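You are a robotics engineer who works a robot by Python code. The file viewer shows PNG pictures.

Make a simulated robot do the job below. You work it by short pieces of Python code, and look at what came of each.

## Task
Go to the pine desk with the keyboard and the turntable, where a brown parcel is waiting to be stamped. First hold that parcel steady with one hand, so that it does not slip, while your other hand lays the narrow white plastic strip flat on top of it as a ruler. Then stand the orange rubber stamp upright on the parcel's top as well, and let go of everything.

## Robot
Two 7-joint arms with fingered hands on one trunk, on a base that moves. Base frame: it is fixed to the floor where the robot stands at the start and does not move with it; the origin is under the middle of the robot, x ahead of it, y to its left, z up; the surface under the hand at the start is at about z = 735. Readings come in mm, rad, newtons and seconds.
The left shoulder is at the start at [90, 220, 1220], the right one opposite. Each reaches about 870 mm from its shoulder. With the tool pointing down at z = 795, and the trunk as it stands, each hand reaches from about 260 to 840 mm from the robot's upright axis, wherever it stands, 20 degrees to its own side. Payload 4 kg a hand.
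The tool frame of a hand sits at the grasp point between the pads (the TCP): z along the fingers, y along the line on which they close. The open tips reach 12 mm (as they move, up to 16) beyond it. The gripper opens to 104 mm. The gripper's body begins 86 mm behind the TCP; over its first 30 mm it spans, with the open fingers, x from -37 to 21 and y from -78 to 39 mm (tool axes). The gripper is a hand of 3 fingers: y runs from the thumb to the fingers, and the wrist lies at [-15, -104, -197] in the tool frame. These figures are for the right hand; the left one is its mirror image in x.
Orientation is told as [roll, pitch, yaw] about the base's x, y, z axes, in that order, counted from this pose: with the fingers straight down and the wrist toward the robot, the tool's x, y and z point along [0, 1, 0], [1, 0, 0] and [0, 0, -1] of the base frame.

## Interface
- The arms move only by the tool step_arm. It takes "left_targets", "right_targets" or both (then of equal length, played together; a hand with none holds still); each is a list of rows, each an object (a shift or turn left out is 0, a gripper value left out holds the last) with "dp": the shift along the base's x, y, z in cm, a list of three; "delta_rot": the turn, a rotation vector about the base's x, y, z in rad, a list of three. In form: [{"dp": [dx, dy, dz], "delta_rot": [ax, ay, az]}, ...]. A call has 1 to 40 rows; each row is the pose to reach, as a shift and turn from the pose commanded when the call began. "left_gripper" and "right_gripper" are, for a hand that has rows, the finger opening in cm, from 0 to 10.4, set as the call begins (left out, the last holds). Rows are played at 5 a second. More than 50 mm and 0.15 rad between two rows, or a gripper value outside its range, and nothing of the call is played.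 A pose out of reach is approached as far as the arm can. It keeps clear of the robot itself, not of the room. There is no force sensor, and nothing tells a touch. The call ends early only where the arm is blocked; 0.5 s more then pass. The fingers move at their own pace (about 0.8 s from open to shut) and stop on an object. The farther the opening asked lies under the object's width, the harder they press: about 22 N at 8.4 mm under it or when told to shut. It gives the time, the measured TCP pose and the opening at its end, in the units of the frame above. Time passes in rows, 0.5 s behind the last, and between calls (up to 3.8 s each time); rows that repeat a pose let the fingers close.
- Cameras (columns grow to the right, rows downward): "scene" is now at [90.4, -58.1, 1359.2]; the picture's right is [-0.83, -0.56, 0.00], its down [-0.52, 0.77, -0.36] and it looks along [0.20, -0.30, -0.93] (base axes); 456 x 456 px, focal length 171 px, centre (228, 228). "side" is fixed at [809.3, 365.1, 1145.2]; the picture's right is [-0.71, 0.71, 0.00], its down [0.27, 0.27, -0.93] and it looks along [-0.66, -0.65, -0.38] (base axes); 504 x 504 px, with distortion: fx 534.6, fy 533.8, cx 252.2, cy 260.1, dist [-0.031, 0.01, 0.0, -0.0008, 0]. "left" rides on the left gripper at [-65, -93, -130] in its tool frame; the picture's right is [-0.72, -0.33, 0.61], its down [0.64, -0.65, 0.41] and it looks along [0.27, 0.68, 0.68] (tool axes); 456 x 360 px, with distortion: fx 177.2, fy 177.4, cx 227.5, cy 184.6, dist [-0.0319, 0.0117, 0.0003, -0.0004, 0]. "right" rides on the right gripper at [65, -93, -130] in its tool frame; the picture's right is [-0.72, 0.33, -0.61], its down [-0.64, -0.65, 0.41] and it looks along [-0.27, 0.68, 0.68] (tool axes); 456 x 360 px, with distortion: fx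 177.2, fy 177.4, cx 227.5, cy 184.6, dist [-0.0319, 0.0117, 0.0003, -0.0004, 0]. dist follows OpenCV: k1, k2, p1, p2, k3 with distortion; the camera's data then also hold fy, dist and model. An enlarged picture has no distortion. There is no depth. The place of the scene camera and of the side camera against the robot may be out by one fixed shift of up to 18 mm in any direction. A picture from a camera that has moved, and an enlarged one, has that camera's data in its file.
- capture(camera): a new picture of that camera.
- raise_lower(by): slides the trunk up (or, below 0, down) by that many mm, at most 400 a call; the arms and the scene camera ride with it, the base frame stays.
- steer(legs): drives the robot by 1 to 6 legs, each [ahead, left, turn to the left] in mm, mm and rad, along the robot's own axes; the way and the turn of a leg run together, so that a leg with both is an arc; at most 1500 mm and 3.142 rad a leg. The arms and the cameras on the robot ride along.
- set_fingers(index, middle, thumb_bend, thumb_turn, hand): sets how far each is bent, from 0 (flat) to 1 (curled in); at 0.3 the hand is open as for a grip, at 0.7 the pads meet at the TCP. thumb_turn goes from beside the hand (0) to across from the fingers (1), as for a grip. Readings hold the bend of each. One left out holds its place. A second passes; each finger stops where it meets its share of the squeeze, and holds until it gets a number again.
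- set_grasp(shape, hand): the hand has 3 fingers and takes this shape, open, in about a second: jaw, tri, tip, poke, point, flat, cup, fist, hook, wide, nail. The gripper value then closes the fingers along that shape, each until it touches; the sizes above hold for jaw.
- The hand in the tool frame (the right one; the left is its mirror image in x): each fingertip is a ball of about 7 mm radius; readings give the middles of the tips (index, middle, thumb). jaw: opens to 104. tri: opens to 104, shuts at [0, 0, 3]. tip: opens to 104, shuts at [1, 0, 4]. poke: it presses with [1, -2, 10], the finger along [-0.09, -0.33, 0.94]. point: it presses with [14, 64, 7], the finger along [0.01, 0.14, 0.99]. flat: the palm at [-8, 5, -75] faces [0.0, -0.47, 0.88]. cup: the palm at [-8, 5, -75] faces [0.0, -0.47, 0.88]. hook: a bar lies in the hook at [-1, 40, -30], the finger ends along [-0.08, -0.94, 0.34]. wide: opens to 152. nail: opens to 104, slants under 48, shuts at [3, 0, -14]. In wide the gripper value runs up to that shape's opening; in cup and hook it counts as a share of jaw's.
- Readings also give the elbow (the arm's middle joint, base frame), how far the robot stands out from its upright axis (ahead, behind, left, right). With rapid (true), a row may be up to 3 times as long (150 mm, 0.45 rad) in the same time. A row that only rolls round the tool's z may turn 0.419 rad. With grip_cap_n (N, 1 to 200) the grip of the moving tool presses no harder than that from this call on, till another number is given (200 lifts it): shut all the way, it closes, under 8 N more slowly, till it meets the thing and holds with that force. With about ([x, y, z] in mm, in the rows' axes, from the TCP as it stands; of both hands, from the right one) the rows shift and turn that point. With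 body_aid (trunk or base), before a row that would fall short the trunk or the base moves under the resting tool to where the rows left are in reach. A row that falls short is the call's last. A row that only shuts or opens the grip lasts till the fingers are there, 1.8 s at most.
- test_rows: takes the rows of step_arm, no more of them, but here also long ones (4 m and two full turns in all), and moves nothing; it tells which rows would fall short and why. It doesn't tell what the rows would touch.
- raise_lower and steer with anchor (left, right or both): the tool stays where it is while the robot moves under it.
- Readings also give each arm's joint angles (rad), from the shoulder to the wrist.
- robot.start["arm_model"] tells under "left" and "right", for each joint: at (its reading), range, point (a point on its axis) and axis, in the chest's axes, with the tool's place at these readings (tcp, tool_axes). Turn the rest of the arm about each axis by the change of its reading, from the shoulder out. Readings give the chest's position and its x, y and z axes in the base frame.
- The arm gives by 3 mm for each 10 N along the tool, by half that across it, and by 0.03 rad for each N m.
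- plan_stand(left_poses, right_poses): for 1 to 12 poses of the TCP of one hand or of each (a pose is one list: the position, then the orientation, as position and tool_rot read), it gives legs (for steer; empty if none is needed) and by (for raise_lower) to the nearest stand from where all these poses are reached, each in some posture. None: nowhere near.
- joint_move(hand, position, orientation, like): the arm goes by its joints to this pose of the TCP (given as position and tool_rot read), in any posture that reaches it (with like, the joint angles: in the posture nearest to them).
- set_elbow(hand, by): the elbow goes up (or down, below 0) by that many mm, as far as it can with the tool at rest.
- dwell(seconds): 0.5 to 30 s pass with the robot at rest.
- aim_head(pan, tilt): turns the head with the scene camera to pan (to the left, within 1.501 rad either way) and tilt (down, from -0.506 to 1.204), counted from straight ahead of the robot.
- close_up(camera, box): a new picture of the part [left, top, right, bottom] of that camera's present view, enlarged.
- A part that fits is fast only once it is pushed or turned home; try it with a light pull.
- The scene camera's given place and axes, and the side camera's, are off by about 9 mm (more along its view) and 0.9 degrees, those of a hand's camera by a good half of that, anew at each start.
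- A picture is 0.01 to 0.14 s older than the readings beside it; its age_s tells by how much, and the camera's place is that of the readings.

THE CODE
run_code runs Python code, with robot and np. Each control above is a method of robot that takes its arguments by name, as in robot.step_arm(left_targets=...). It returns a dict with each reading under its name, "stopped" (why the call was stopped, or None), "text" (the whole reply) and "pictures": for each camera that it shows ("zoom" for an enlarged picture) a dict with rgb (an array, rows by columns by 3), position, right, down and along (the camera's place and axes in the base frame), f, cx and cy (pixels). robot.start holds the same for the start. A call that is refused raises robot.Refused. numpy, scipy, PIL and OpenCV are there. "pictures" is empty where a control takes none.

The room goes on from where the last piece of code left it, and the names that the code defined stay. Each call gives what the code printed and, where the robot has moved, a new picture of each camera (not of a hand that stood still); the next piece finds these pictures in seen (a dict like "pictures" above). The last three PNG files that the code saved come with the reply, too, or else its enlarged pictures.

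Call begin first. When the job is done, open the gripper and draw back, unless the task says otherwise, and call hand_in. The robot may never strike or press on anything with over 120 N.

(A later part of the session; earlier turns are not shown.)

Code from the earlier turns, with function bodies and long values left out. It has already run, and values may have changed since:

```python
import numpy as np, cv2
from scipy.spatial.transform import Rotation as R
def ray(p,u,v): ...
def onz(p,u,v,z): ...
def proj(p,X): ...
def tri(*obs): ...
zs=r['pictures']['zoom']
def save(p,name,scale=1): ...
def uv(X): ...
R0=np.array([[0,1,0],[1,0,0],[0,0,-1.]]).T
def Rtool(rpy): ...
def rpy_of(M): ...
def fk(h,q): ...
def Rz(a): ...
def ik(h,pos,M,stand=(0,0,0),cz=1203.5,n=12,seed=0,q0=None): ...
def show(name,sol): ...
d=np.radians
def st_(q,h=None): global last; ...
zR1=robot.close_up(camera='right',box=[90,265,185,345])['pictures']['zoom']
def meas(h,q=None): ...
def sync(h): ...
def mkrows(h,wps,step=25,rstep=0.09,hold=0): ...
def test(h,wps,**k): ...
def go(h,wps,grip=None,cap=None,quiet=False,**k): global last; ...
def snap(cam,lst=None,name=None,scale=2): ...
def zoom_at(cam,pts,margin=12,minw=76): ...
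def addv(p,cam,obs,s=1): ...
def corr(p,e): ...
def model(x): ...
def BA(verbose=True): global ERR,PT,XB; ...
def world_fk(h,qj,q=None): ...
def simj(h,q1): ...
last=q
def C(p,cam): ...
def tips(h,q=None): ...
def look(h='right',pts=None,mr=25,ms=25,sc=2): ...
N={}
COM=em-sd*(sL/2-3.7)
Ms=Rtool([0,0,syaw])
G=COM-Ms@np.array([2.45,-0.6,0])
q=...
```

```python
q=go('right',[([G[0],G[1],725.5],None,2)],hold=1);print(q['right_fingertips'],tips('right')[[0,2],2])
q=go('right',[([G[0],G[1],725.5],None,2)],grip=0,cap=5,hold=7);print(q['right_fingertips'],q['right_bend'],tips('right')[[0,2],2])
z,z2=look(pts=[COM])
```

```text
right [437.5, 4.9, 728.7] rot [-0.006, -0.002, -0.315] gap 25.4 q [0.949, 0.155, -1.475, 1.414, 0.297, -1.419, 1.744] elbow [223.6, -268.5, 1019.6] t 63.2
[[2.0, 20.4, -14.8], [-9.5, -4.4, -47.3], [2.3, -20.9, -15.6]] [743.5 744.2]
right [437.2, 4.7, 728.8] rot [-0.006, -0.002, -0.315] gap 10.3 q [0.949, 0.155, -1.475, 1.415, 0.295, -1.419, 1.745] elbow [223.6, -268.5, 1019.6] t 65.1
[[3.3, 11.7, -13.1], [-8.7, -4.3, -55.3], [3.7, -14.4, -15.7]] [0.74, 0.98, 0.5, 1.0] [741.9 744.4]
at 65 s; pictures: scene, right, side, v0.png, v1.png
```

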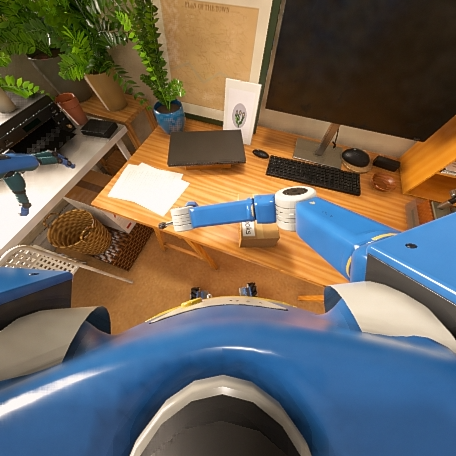

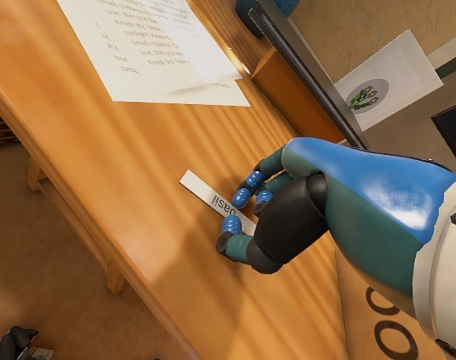

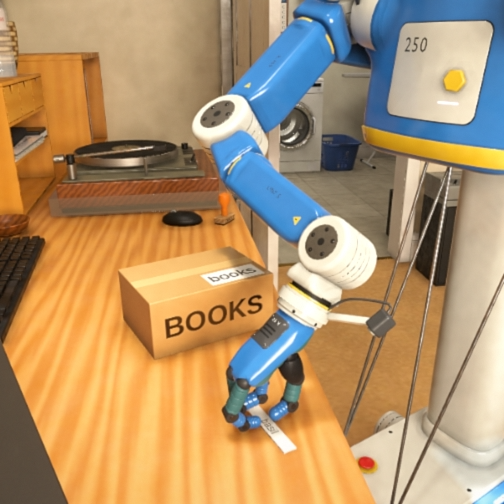

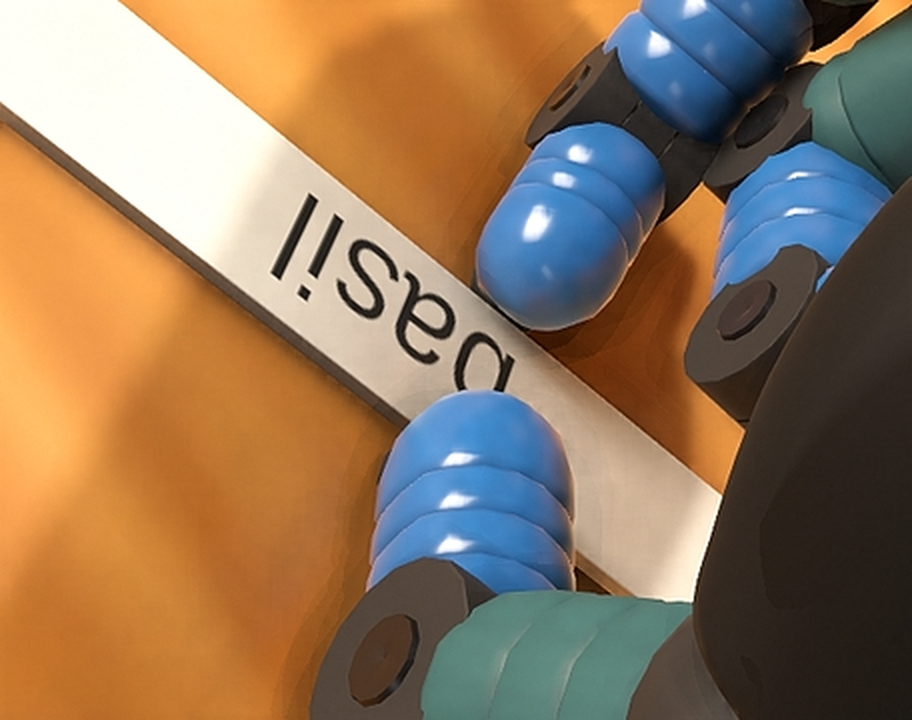

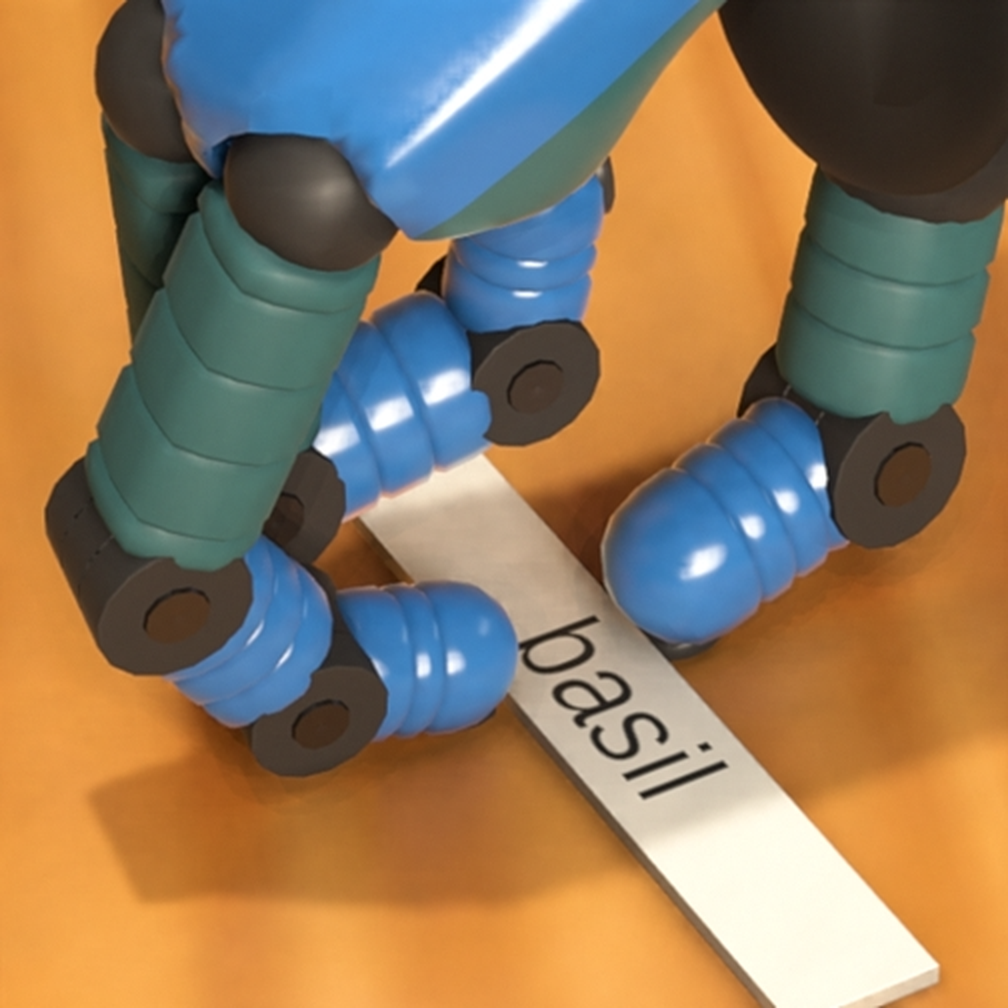

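```python
q=go('right',[([G[0],G[1],741.5],None,8)],hold=2);print(q['right_fingertips'],q['right_bend'],tips('right')[[0,2],2])
z,z2=look(pts=[N['T'],N['E1'],N['E2']],mr=12,ms=15)
```

```text
right [436.8, 6.7, 741.7] rot [-0.005, 0.002, -0.317] gap 10.1 q [0.962, 0.171, -1.454, 1.456, 0.311, -1.452, 1.733] elbow [228.5, -272.6, 1020.5] t 66.0
[[3.3, 11.7, -13.1], [-8.2, -3.6, -56.4], [3.7, -14.4, -15.7]] [0.74, 0.99, 0.5, 1.0] [754.8 757.4]
at 66 s; pictures: scene, right, side, v0.png, v1.png
```

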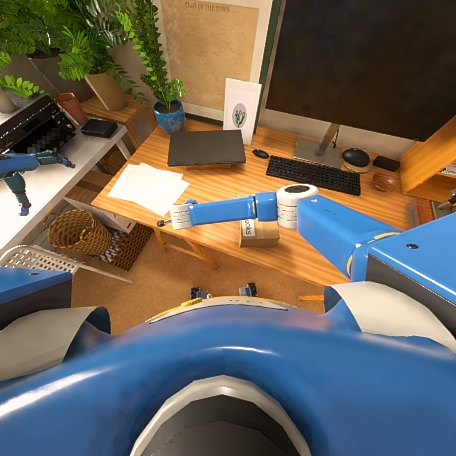

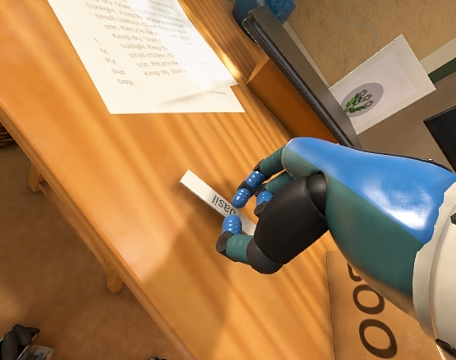

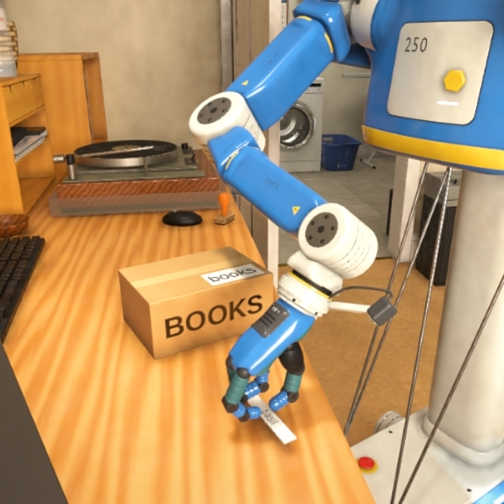

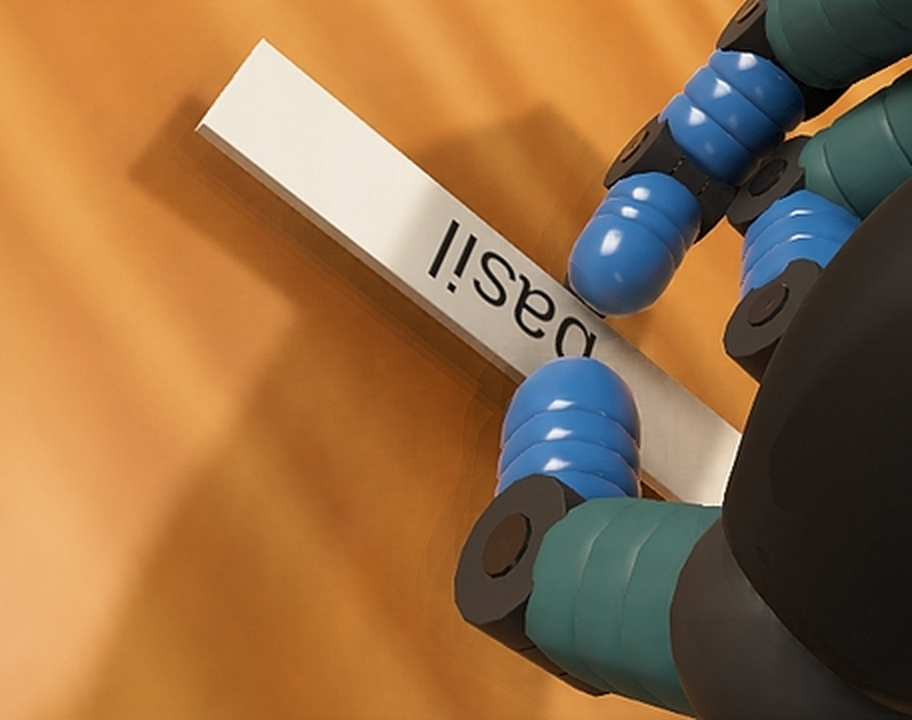

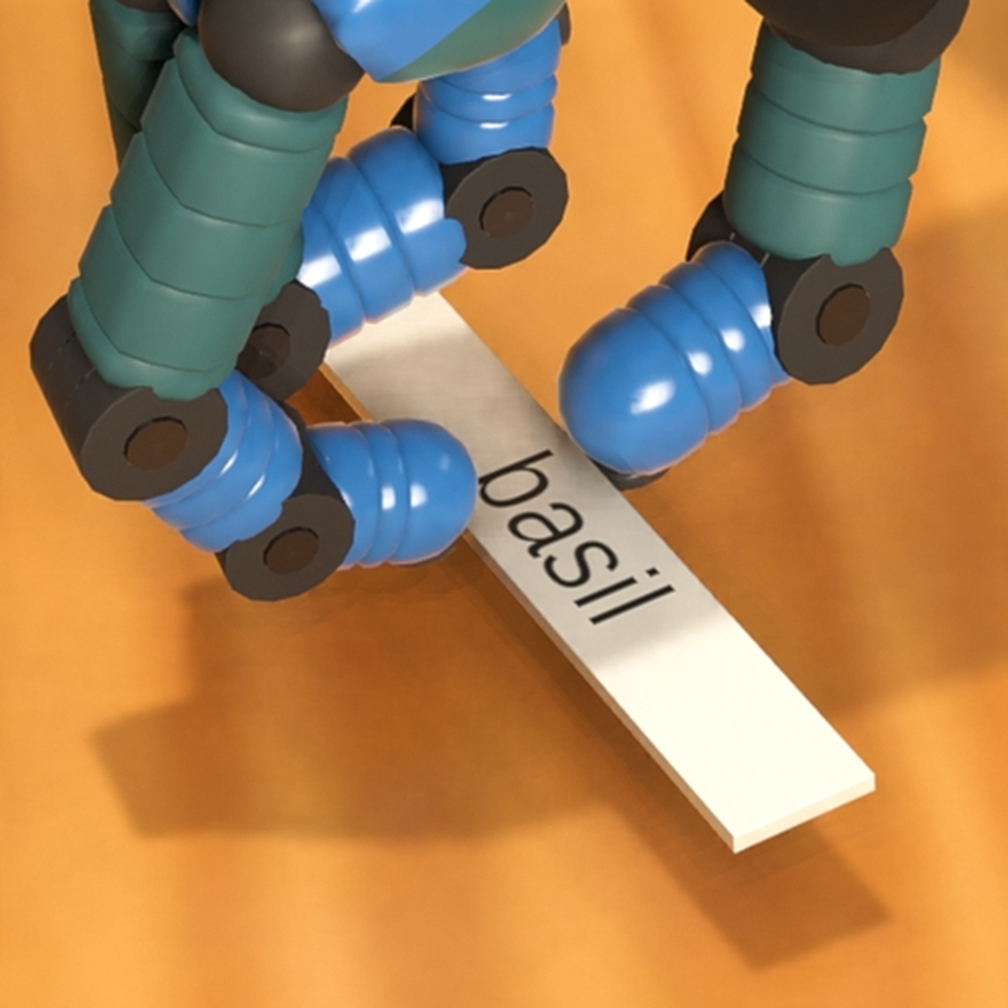

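```python
zh=z;zsd=z2;Ph,Mh=meas('right')
pc=C(zh,'right');ps=C(zsd,'side')
e1=tri((pc,264/2,38/2),(ps,734/2,838/2));e2=tri((pc,199/2,122/2),(ps,874/2,775/2));print(e1,e2,'tool',Mh.T@(e1[0]-Ph),Mh.T@(e2[0]-Ph))
q=go('right',[([G[0]+25,G[1]-25,790],None,8)],hold=1)
bc=np.array([XB[0],XB[1],0]);byaw=XB[2];ba=np.array([np.cos(byaw),np.sin(byaw),0]);bb=np.array([-ba[1],ba[0],0]);ZT=824.5
def B(a,b,z): return bc+a*ba+b*bb+np.array([0,0,z])
def inB(X): return np.array([(X-bc)@ba,(X-bc)@bb,X[2]])
pr=C(zR1,'right');pz=C(zs,'side')
print('knob top',tri((pr,228,240),(pz,272,113)))
print('base top corners',[onz(pr,*u,752) for u in [(137,167),(219,134),(245,289),(163,333)]])
qr=last['right_joint angles'];ql=last['left_joint angles']
for hd in (-0.2,-0.45):
    s_=(-68,-1.5,hd)
    print('--',hd)
    show('L hold',ik('left',B(-72,0,795),Rtool([0,0,byaw-np.pi/2]),s_,n=3,q0=[1.27,0.71,-1.78,1.98,0.76,-0.5,0.61]))
    show('R lay',ik('right',B(25,25,818),Rtool([0,0,byaw+np.pi/2]),s_,n=1,q0=[1.04,1.15,-1.1,2,1.9,-0.9,-0.8]))
    for yw in (-40,0,40):
        show(f'R stamp {yw}',ik('right',[-30,-575,790],Rtool([0,0,d(yw)]),s_,n=1,q0=[0,1.6,-0.7,2,1.2,-0.7,0.5]))
```

```text
(array([457.6,  57.9, 749.8]), [0.5, 0.5]) (array([442.2,  62.5, 750.5]), [0.8, 0.8]) tool [55.1  3.8 -8.4] [ 54.7 -12.3  -9.1]
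right [460.8, -19.9, 791.6] rot [-0.005, 0.001, -0.315] gap 10.1 q [1.031, 0.264, -1.384, 1.548, 0.396, -1.487, 1.67] elbow [241.6, -300.1, 1046.8] t 68.0
knob top (array([ -45.5, -587.4,  812.1]), [1.1, 1.1])
base top corners [array([ -25.2, -564.3,  752. ]), array([ -16.6, -592.6,  752. ]), array([ -70.9, -611.8,  752. ]), array([ -79.3, -584.3,  752. ])]
-- -0.2
L hold
   margin 0.77 [1.35, 0.37, -1.77, 1.72, 1.17, -0.46, 0.17] elbow [ 400.2  237.1 1146. ]
   margin 0.76 [0.91, 0.36, -1.33, 1.72, 1.05, -0.88, -0.16] elbow [ 342.6  271.1 1026.9]
R lay
   margin 0.70 [0.6, 0.96, -0.89, 1.81, 1.54, -0.99, -0.83] elbow [ 246.5 -454.  1062.4]
R stamp -40
   margin 0.40 [-0.16, 1.99, -1.46, 2.11, 2.16, 0.75, -0.12] elbow [  68.5 -527.1 1308.1]
R stamp 0
   margin 0.59 [-0.18, 1.97, -1.44, 1.87, 1.27, 0.72, 0.13] elbow [  67.9 -529.  1302.4]
R stamp 40
   margin 0.65 [-0.13, 1.92, -1.35, 1.66, 0.46, 0.82, 0.32] elbow [  69.3 -533.4 1287.1]
-- -0.45
L hold
   margin 0.58 [1.29, 0.65, -1.8, 1.93, 0.81, -0.47, 0.56] elbow [ 384.2  329.2 1156.2]
   margin 0.58 [0.89, 0.66, -1.37, 1.93, 0.92, -0.78, 0.11] elbow [ 328.4  362.2 1054.9]
R lay
   margin 0.92 [0.84, 0.66, -1.05, 1.59, 1.56, -1.06, -0.92] elbow [ 324.  -361.7 1052.6]
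R stamp -40
   margin 0.41 [-0.71, 0.56, 0.48, 2.1, 0.79, -0.95, -0.01] elbow [-125.6 -386.3 1000.4]
R stamp 0
   margin 0.61 [-0.02, 1.91, -1.17, 1.9, 0.85, 0.34, 0.44] elbow [  78.4 -533.7 1285.2]
R stamp 40
   margin 0.77 [0.04, 1.8, -1.06, 1.67, -0.2, 0.72, 0.91] elbow [  84.9 -540.1 1253.2]
at 68 s; pictures: scene, right, side
```

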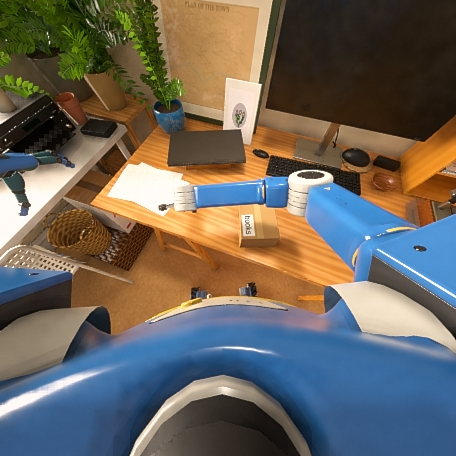

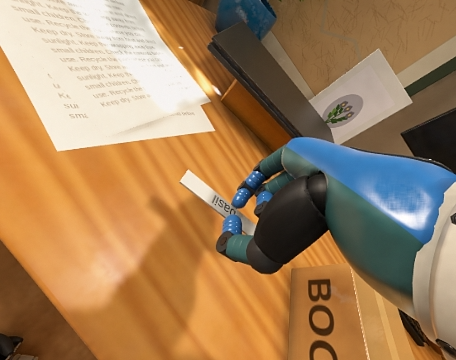

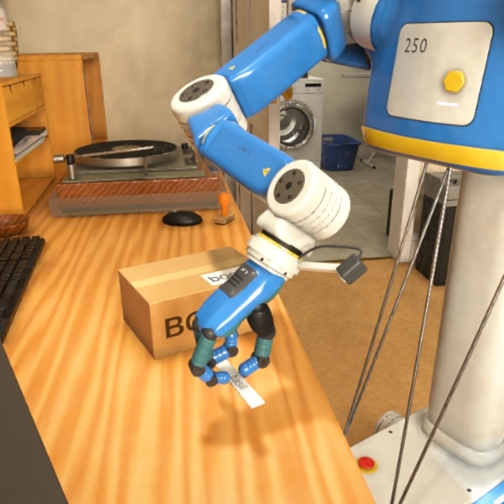

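```python
yR=byaw+np.pi/2
w1=[([470,-30,875],None,10),(B(160,80,880),[0,0,d(10)],14)]
w2=[(B(150,-20,880),[0,0,d(45)],14),(B(110,-130,880),[0,0,yR],14)]
t=test('right',w1+w2,rstep=0.07)
if 'every row' in t['text']:
    q=go('right',w1,rstep=0.06)
    q=go('right',w2,rstep=0.06,hold=1)
    print(q['right_fingertips'])
Mlh=Rtool([0,0,byaw-np.pi/2])
test('left',[([440,120,1000],[0,0,d(-70)]),(B(-60,60,950),Mlh),(B(-70,0,880),None),(B(-70,0,785),None)])
```

```text
TEST 40 every row is in reach
right fingertips at the last pose, as now bent (base frame): [[407.0, -378.0, 894.0], [415.0, -397.0, 937.0], [401.0, -405.0, 896.0]]
right [508.1, -200.9, 880.9] rot [-0.004, 0.005, 0.169] gap 10.3 q [1.084, 0.871, -1.25, 1.761, 0.808, -0.972, 0.923] elbow [187.7, -461.6, 1136.9] t 73.0
right [407.8, -389.4, 880.7] rot [-0.001, 0.0, 1.311] gap 9.5 q [0.883, 1.232, -1.084, 1.473, 2.117, -1.084, -1.344] elbow [87.8, -531.9, 1165.1] t 78.2
[[3.6, 11.1, -13.5], [-8.9, -2.9, -57.3], [3.1, -14.9, -14.1]]
TEST 31 every row is in reach
left fingertips at the last pose, as now bent (base frame): [[239.0, -297.0, 800.0], [255.0, -302.0, 798.0], [287.0, -138.0, 799.0]]
at 78 s; pictures: scene, right, side
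```

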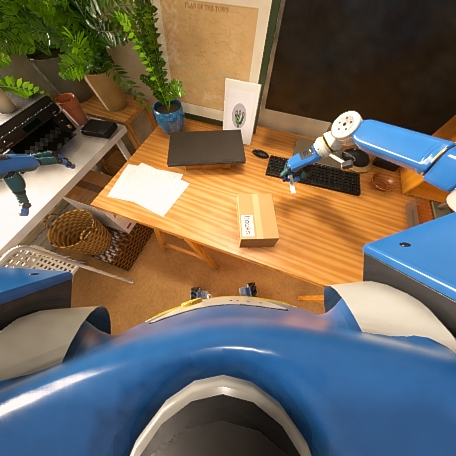

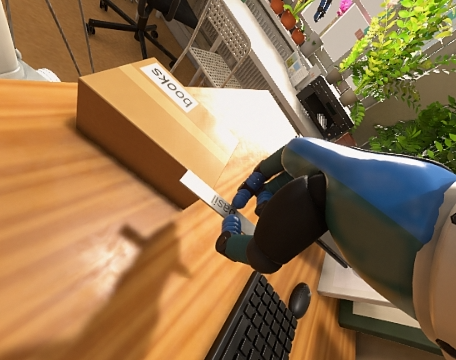

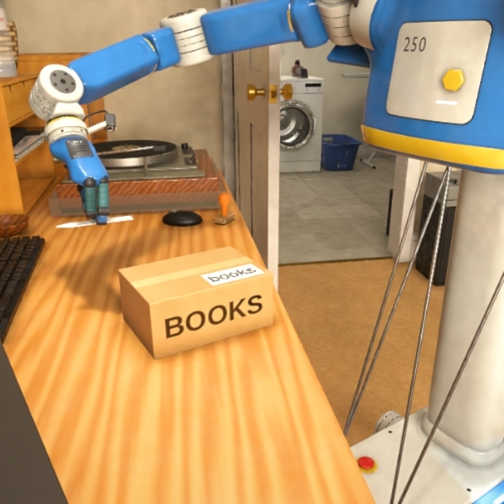

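```python
q=go('left',[([440,120,1000],[0,0,d(-70)],35),(B(-60,60,950),Mlh,35),(B(-70,-1,860),None,25)],rstep=0.12,hold=1)
print(q['left_fingertips'],[inB(t) for t in tips('left')],q['right_finger_gap'])
z,z2=look('left',pts=[PT['C'],PT['D']],mr=15,ms=25)
z3=zoom_at('scene',list(tips('left'))+[PT['C'],PT['D']],margin=12);save(z3,'v2.png',2)
```

```text
left [266.0, -219.8, 859.0] rot [-0.001, 0.002, -1.824] gap 151.7 q [1.007, 0.408, -1.267, 1.855, 1.107, -0.972, -0.066] elbow [340.8, 196.6, 1056.6] t 84.0
[[-6.3, 81.8, -15.5], [10.8, 83.3, -13.4], [0.4, -84.5, -14.7]] [array([-75.9, -80.8, 874.3]), array([-58.8, -82.3, 872.2]), array([-69.7,  85.5, 873.9])] 9.6
at 84 s; pictures: scene, left, side, v0.png, v1.png, v2.png
```

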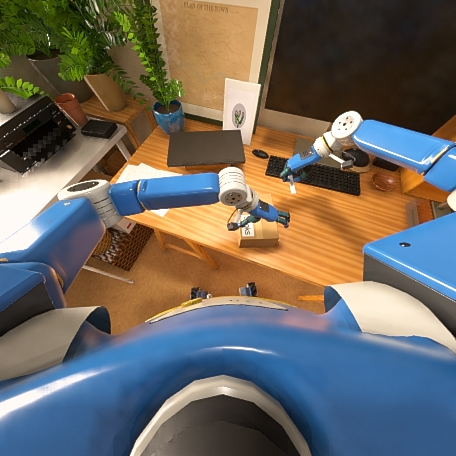

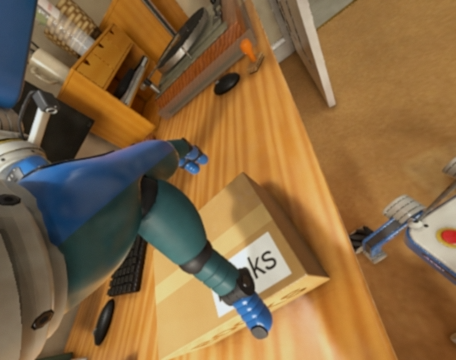

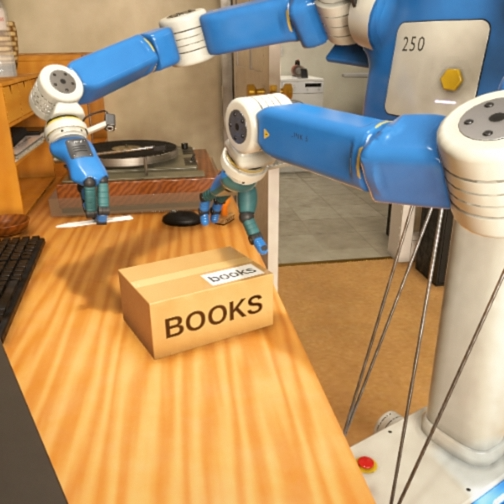

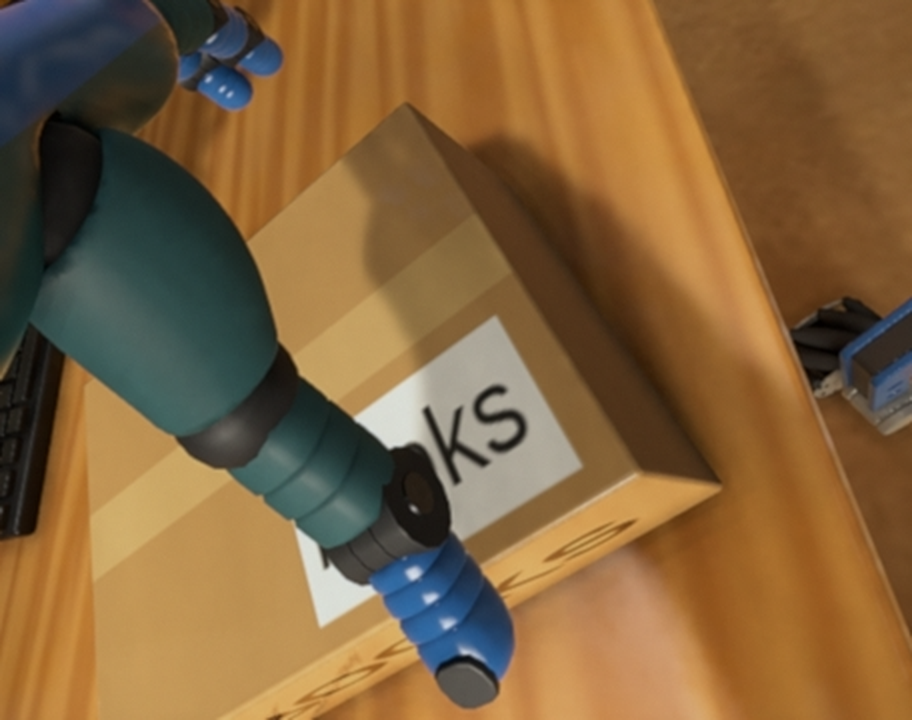

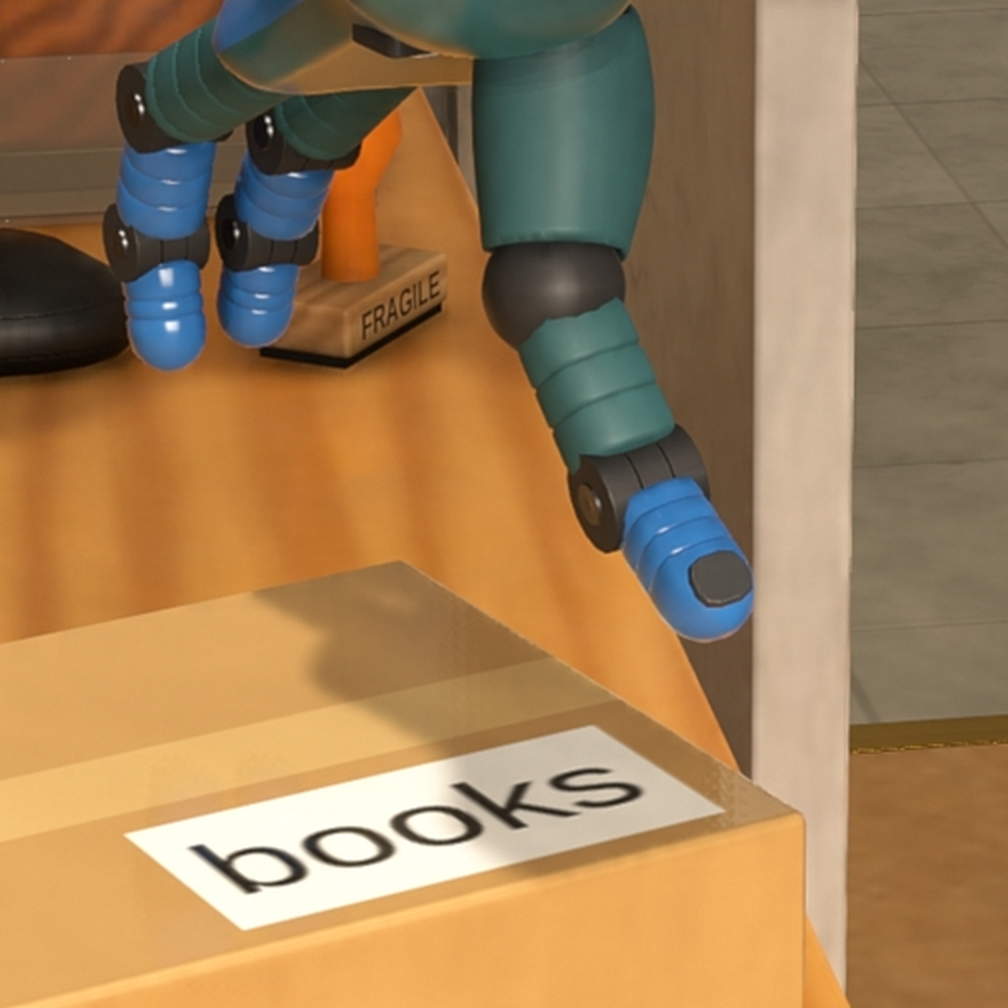

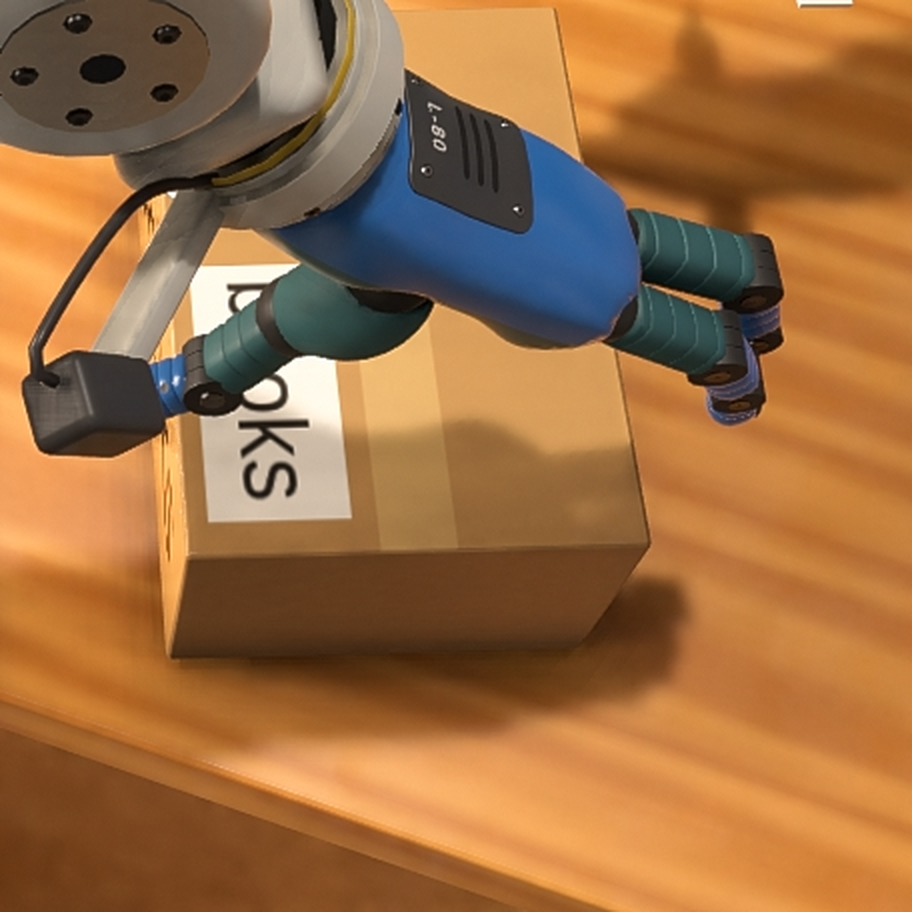

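```python
pc=C(z,'left')
for n,u in dict(D=(407,102),C=(640,472),L1=(497,315),L2=(583,467)).items(): print(n,inB(onz(pc,u[0]/2,u[1]/2,ZT)),inB(PT[n]))
Mlh=Rz(byaw-np.pi/2)@R.from_euler('y',d(5)).as_matrix()@R0
rel=np.array([Mlh@np.array(t) for t in last['left_fingertips']]);relB=np.c_[rel@ba,rel@bb,rel[:,2]];print(relB)
bL=-(69.2+7+4)-relB[0,1];print('bL',bL)
zL0=ZT+8-relB[2,2];print(zL0)
q=go('left',[(B(-70,bL,840),Mlh,10)],hold=1)
print([inB(t) for t in tips('left')])
q=go('left',[(B(-70,bL,zL0),Mlh,8)],hold=1)
print(q['left_fingertips'],[inB(t) for t in tips('left')],q['right_finger_gap'])
def lookL():
    z,z2=look('left',pts=[PT['C'],PT['D']],mr=15,ms=25)
    z3=zoom_at('right',list(tips('left'))+[PT['C'],PT['D'],PT['D0']],margin=12);save(z3,'v2.png',2)
    return z,z2,z3
z,z2,z3=lookL()
```

```text
D [-100.   -67.8  824.5] [-98.7 -69.2 824.8]
C [-99.8  70.3 824.5] [-98.7  69.2 824.8]
L1 [-89.   20.2 824.5] [-88.3  19.3 825.1]
L2 [-88.6  63.6 824.5] [-88.3  62.5 825.1]
[[ -6.3 -82.8   8.3]
 [ 10.8 -84.2   6.1]
 [  0.4  82.9  22. ]]
bL 2.639640316493484
810.4912776758742
left [266.4, -216.5, 839.6] rot [-0.003, 0.083, -1.824] gap 151.7 q [1.025, 0.372, -1.306, 1.806, 1.091, -1.016, -0.051] elbow [340.9, 185.3, 1058.5] t 85.0
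[array([-76.3, -78.5, 848.3]), array([-59.2, -79.8, 846. ]), array([-70.1,  87.3, 861.3])]
left [266.9, -216.7, 810.4] rot [-0.002, 0.082, -1.824] gap 151.7 q [0.984, 0.358, -1.337, 1.754, 1.063, -0.97, -0.087] elbow [335.1, 186.2, 1046.8] t 86.2
[[-6.3, 81.8, -15.5], [10.8, 83.3, -13.4], [0.4, -84.5, -14.7]] [array([-75.8, -78.6, 819.2]), array([-58.7, -79.8, 816.9]), array([-69.6,  87.3, 832. ])] 9.6
at 86 s; pictures: scene, left, side, v0.png, v1.png, v2.png
```

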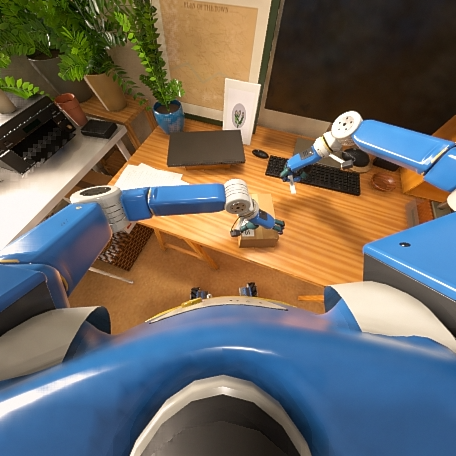

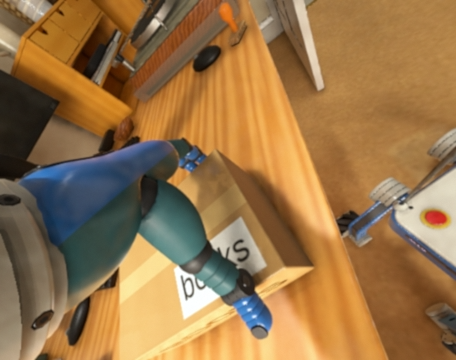

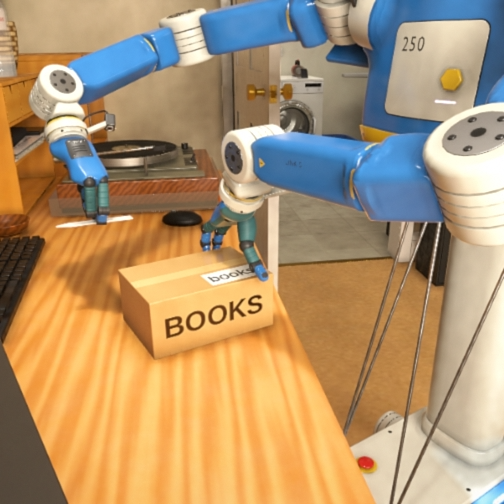

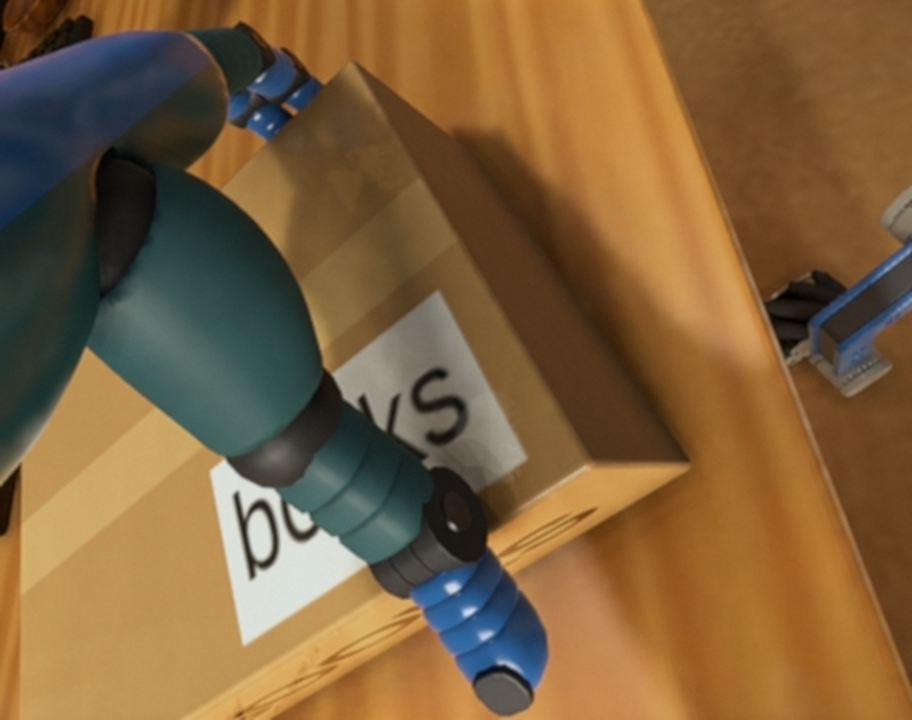

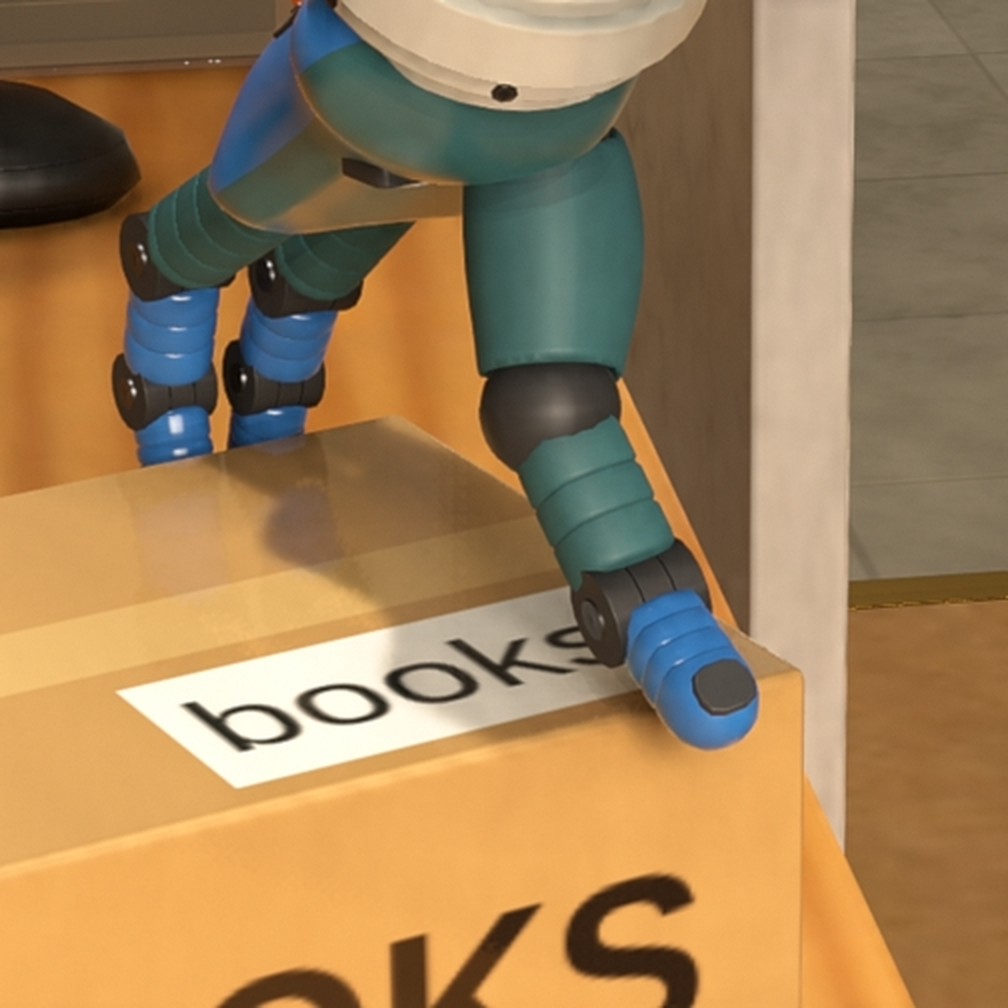

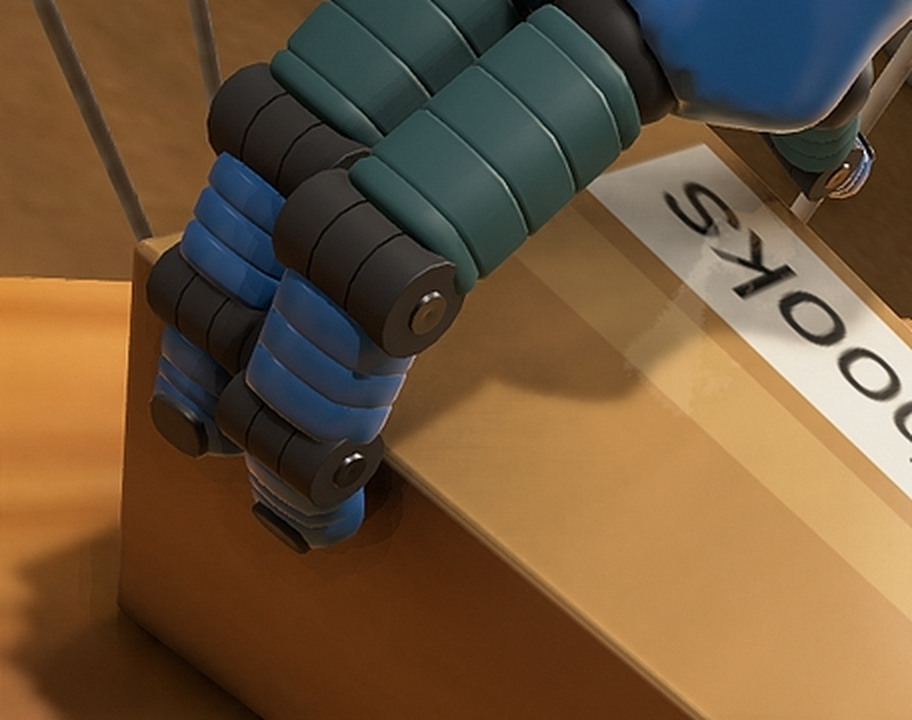

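```python
q=go('left',[(B(-70,bL,zL0-6),Mlh,3)],hold=1)
print(q['left_fingertips'],[inB(t) for t in tips('left')])
q=go('left',[(B(-70,bL,zL0-6),Mlh,3)],grip=11.0,cap=10,hold=6)
print(q['left_bend'],q['left_fingertips'],[inB(t) for t in tips('left')],'right gap',q['right_finger_gap'])
z,z2,z3=lookL()
```

```text
left [266.3, -217.2, 804.3] rot [-0.002, 0.082, -1.824] gap 151.7 q [0.976, 0.351, -1.344, 1.742, 1.054, -0.96, -0.091] elbow [331.2, 186.4, 1042.7] t 87.0
[[-6.3, 81.8, -15.5], [10.8, 83.3, -13.4], [0.4, -84.5, -14.7]] [array([-76.2, -79.2, 813.1]), array([-59.1, -80.5, 810.8]), array([-70. ,  86.6, 825.9])]
left [266.5, -217.6, 805.1] rot [-0.002, 0.083, -1.824] gap 146.9 q [0.979, 0.349, -1.344, 1.744, 1.054, -0.965, -0.089] elbow [335.3, 185.5, 1041.2] t 88.5
[0.17, 0.2, 0.0, 1.0] [[-6.3, 79.4, -12.4], [10.8, 76.7, -9.1], [-0.7, -79.8, -13.0]] [array([-75.9, -76.9, 810.9]), array([-58.8, -73.9, 807.8]), array([-70.8,  81.7, 824.7])] right gap 9.6
at 89 s; pictures: scene, left, side, v0.png, v1.png, v2.png
```

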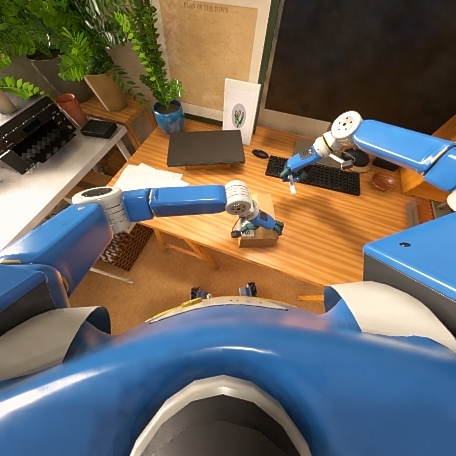

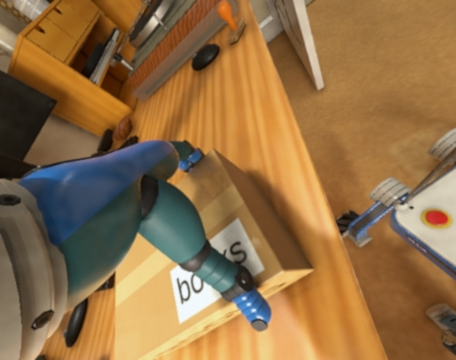

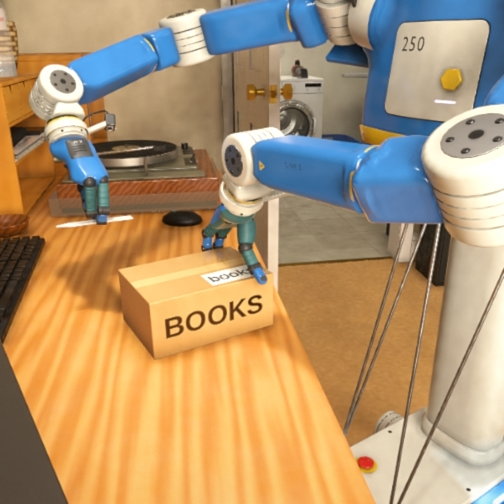

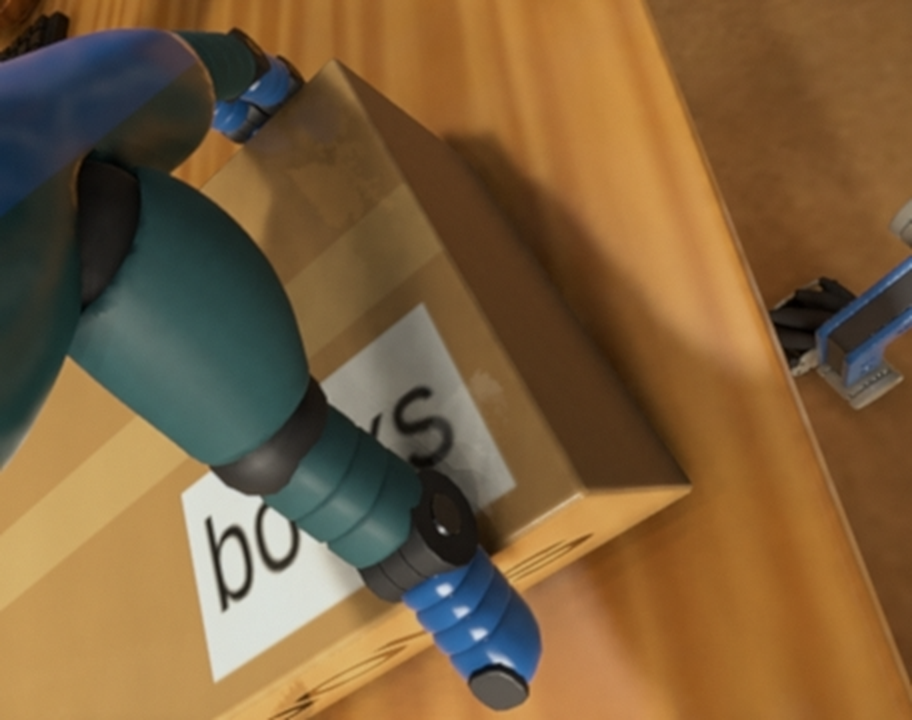

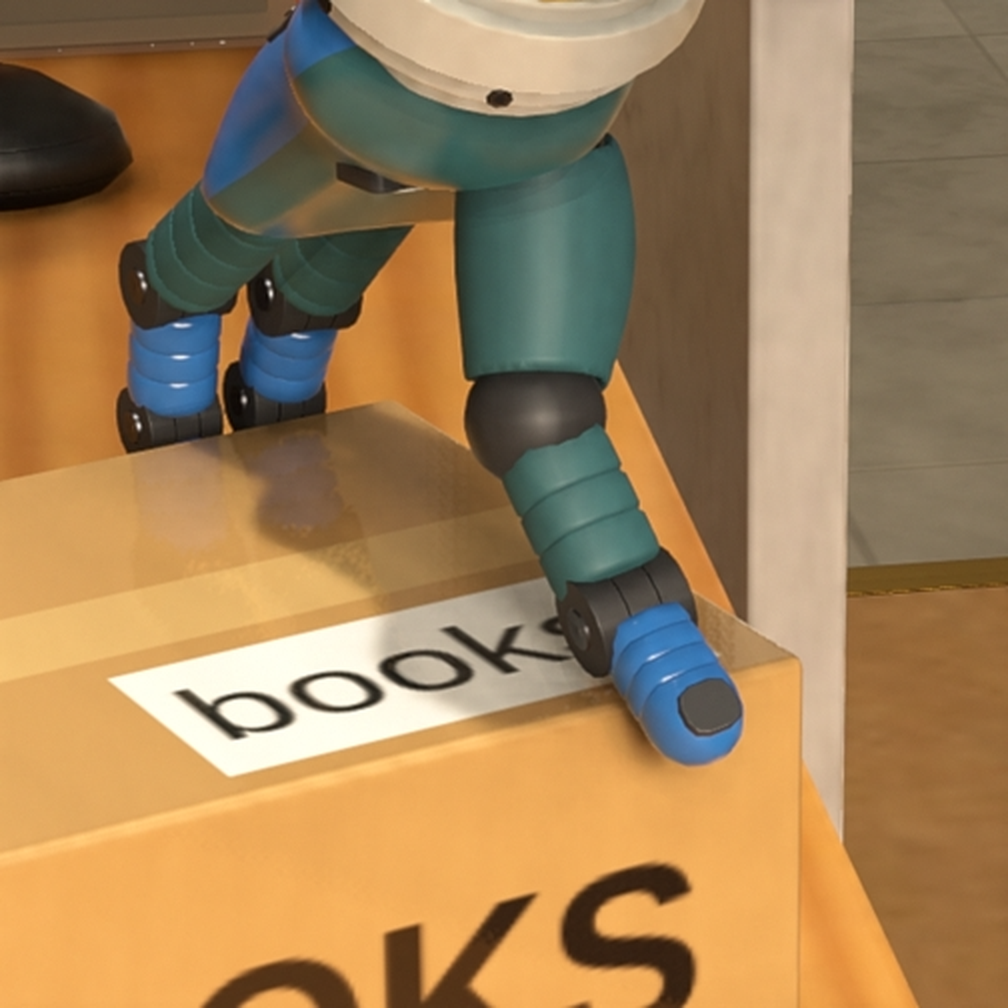

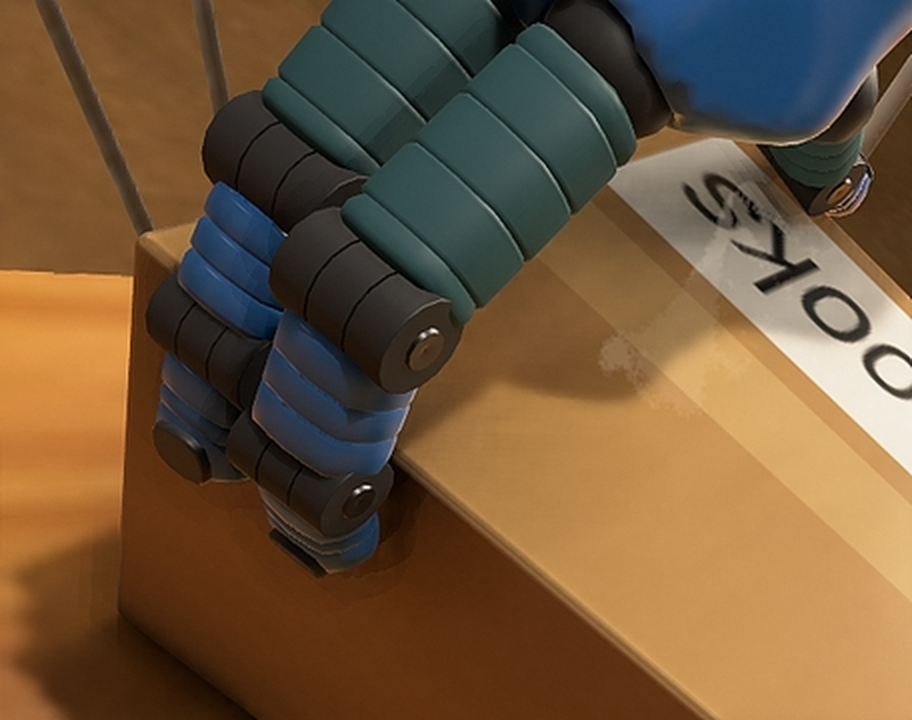

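```python
q=go('left',[(B(-70,bL,zL0-9),Mlh,1.5)],hold=2)
print('cmd z',zL0-9,q['left_bend'],q['left_fingertips'],[inB(t) for t in tips('left')],'right gap',q['right_finger_gap'])
Ph,Mh=meas('right');T=tips('right')
SP=[Ph+Mh@np.array(v) for v in [(55,6,-9),(55,-12,-9),(-65,0,-9)]]
zs1=zoom_at('side',SP,margin=8,minw=84);save(zs1,'v0.png',2)
zh1=zoom_at('right',SP[:2]+[T[0],T[2]],margin=12);save(zh1,'v1.png',2)
test('right',[(B(28,-20,865),[0,0,yR]),(B(28,-20,815),None)])
```

```text
left [265.7, -218.3, 805.6] rot [-0.001, 0.084, -1.824] gap 147.0 q [0.979, 0.347, -1.344, 1.738, 1.054, -0.963, -0.091] elbow [335.3, 185.5, 1041.2] t 89.4
cmd z 801.4912776758742 [0.17, 0.2, 0.0, 1.0] [[-6.3, 79.4, -12.4], [10.8, 76.7, -9.1], [-0.1, -80.8, -13.3]] [array([-76.5, -77.8, 811.3]), array([-59.5, -74.8, 808.2]), array([-70.8,  81.8, 825.6])] right gap 9.6
TEST 8 every row is in reach
right fingertips at the last pose, as now bent (base frame): [[356.0, -253.0, 829.0], [364.0, -269.0, 873.0], [349.0, -278.0, 830.0]]
at 89 s; pictures: scene, side, v0.png, v1.png
```

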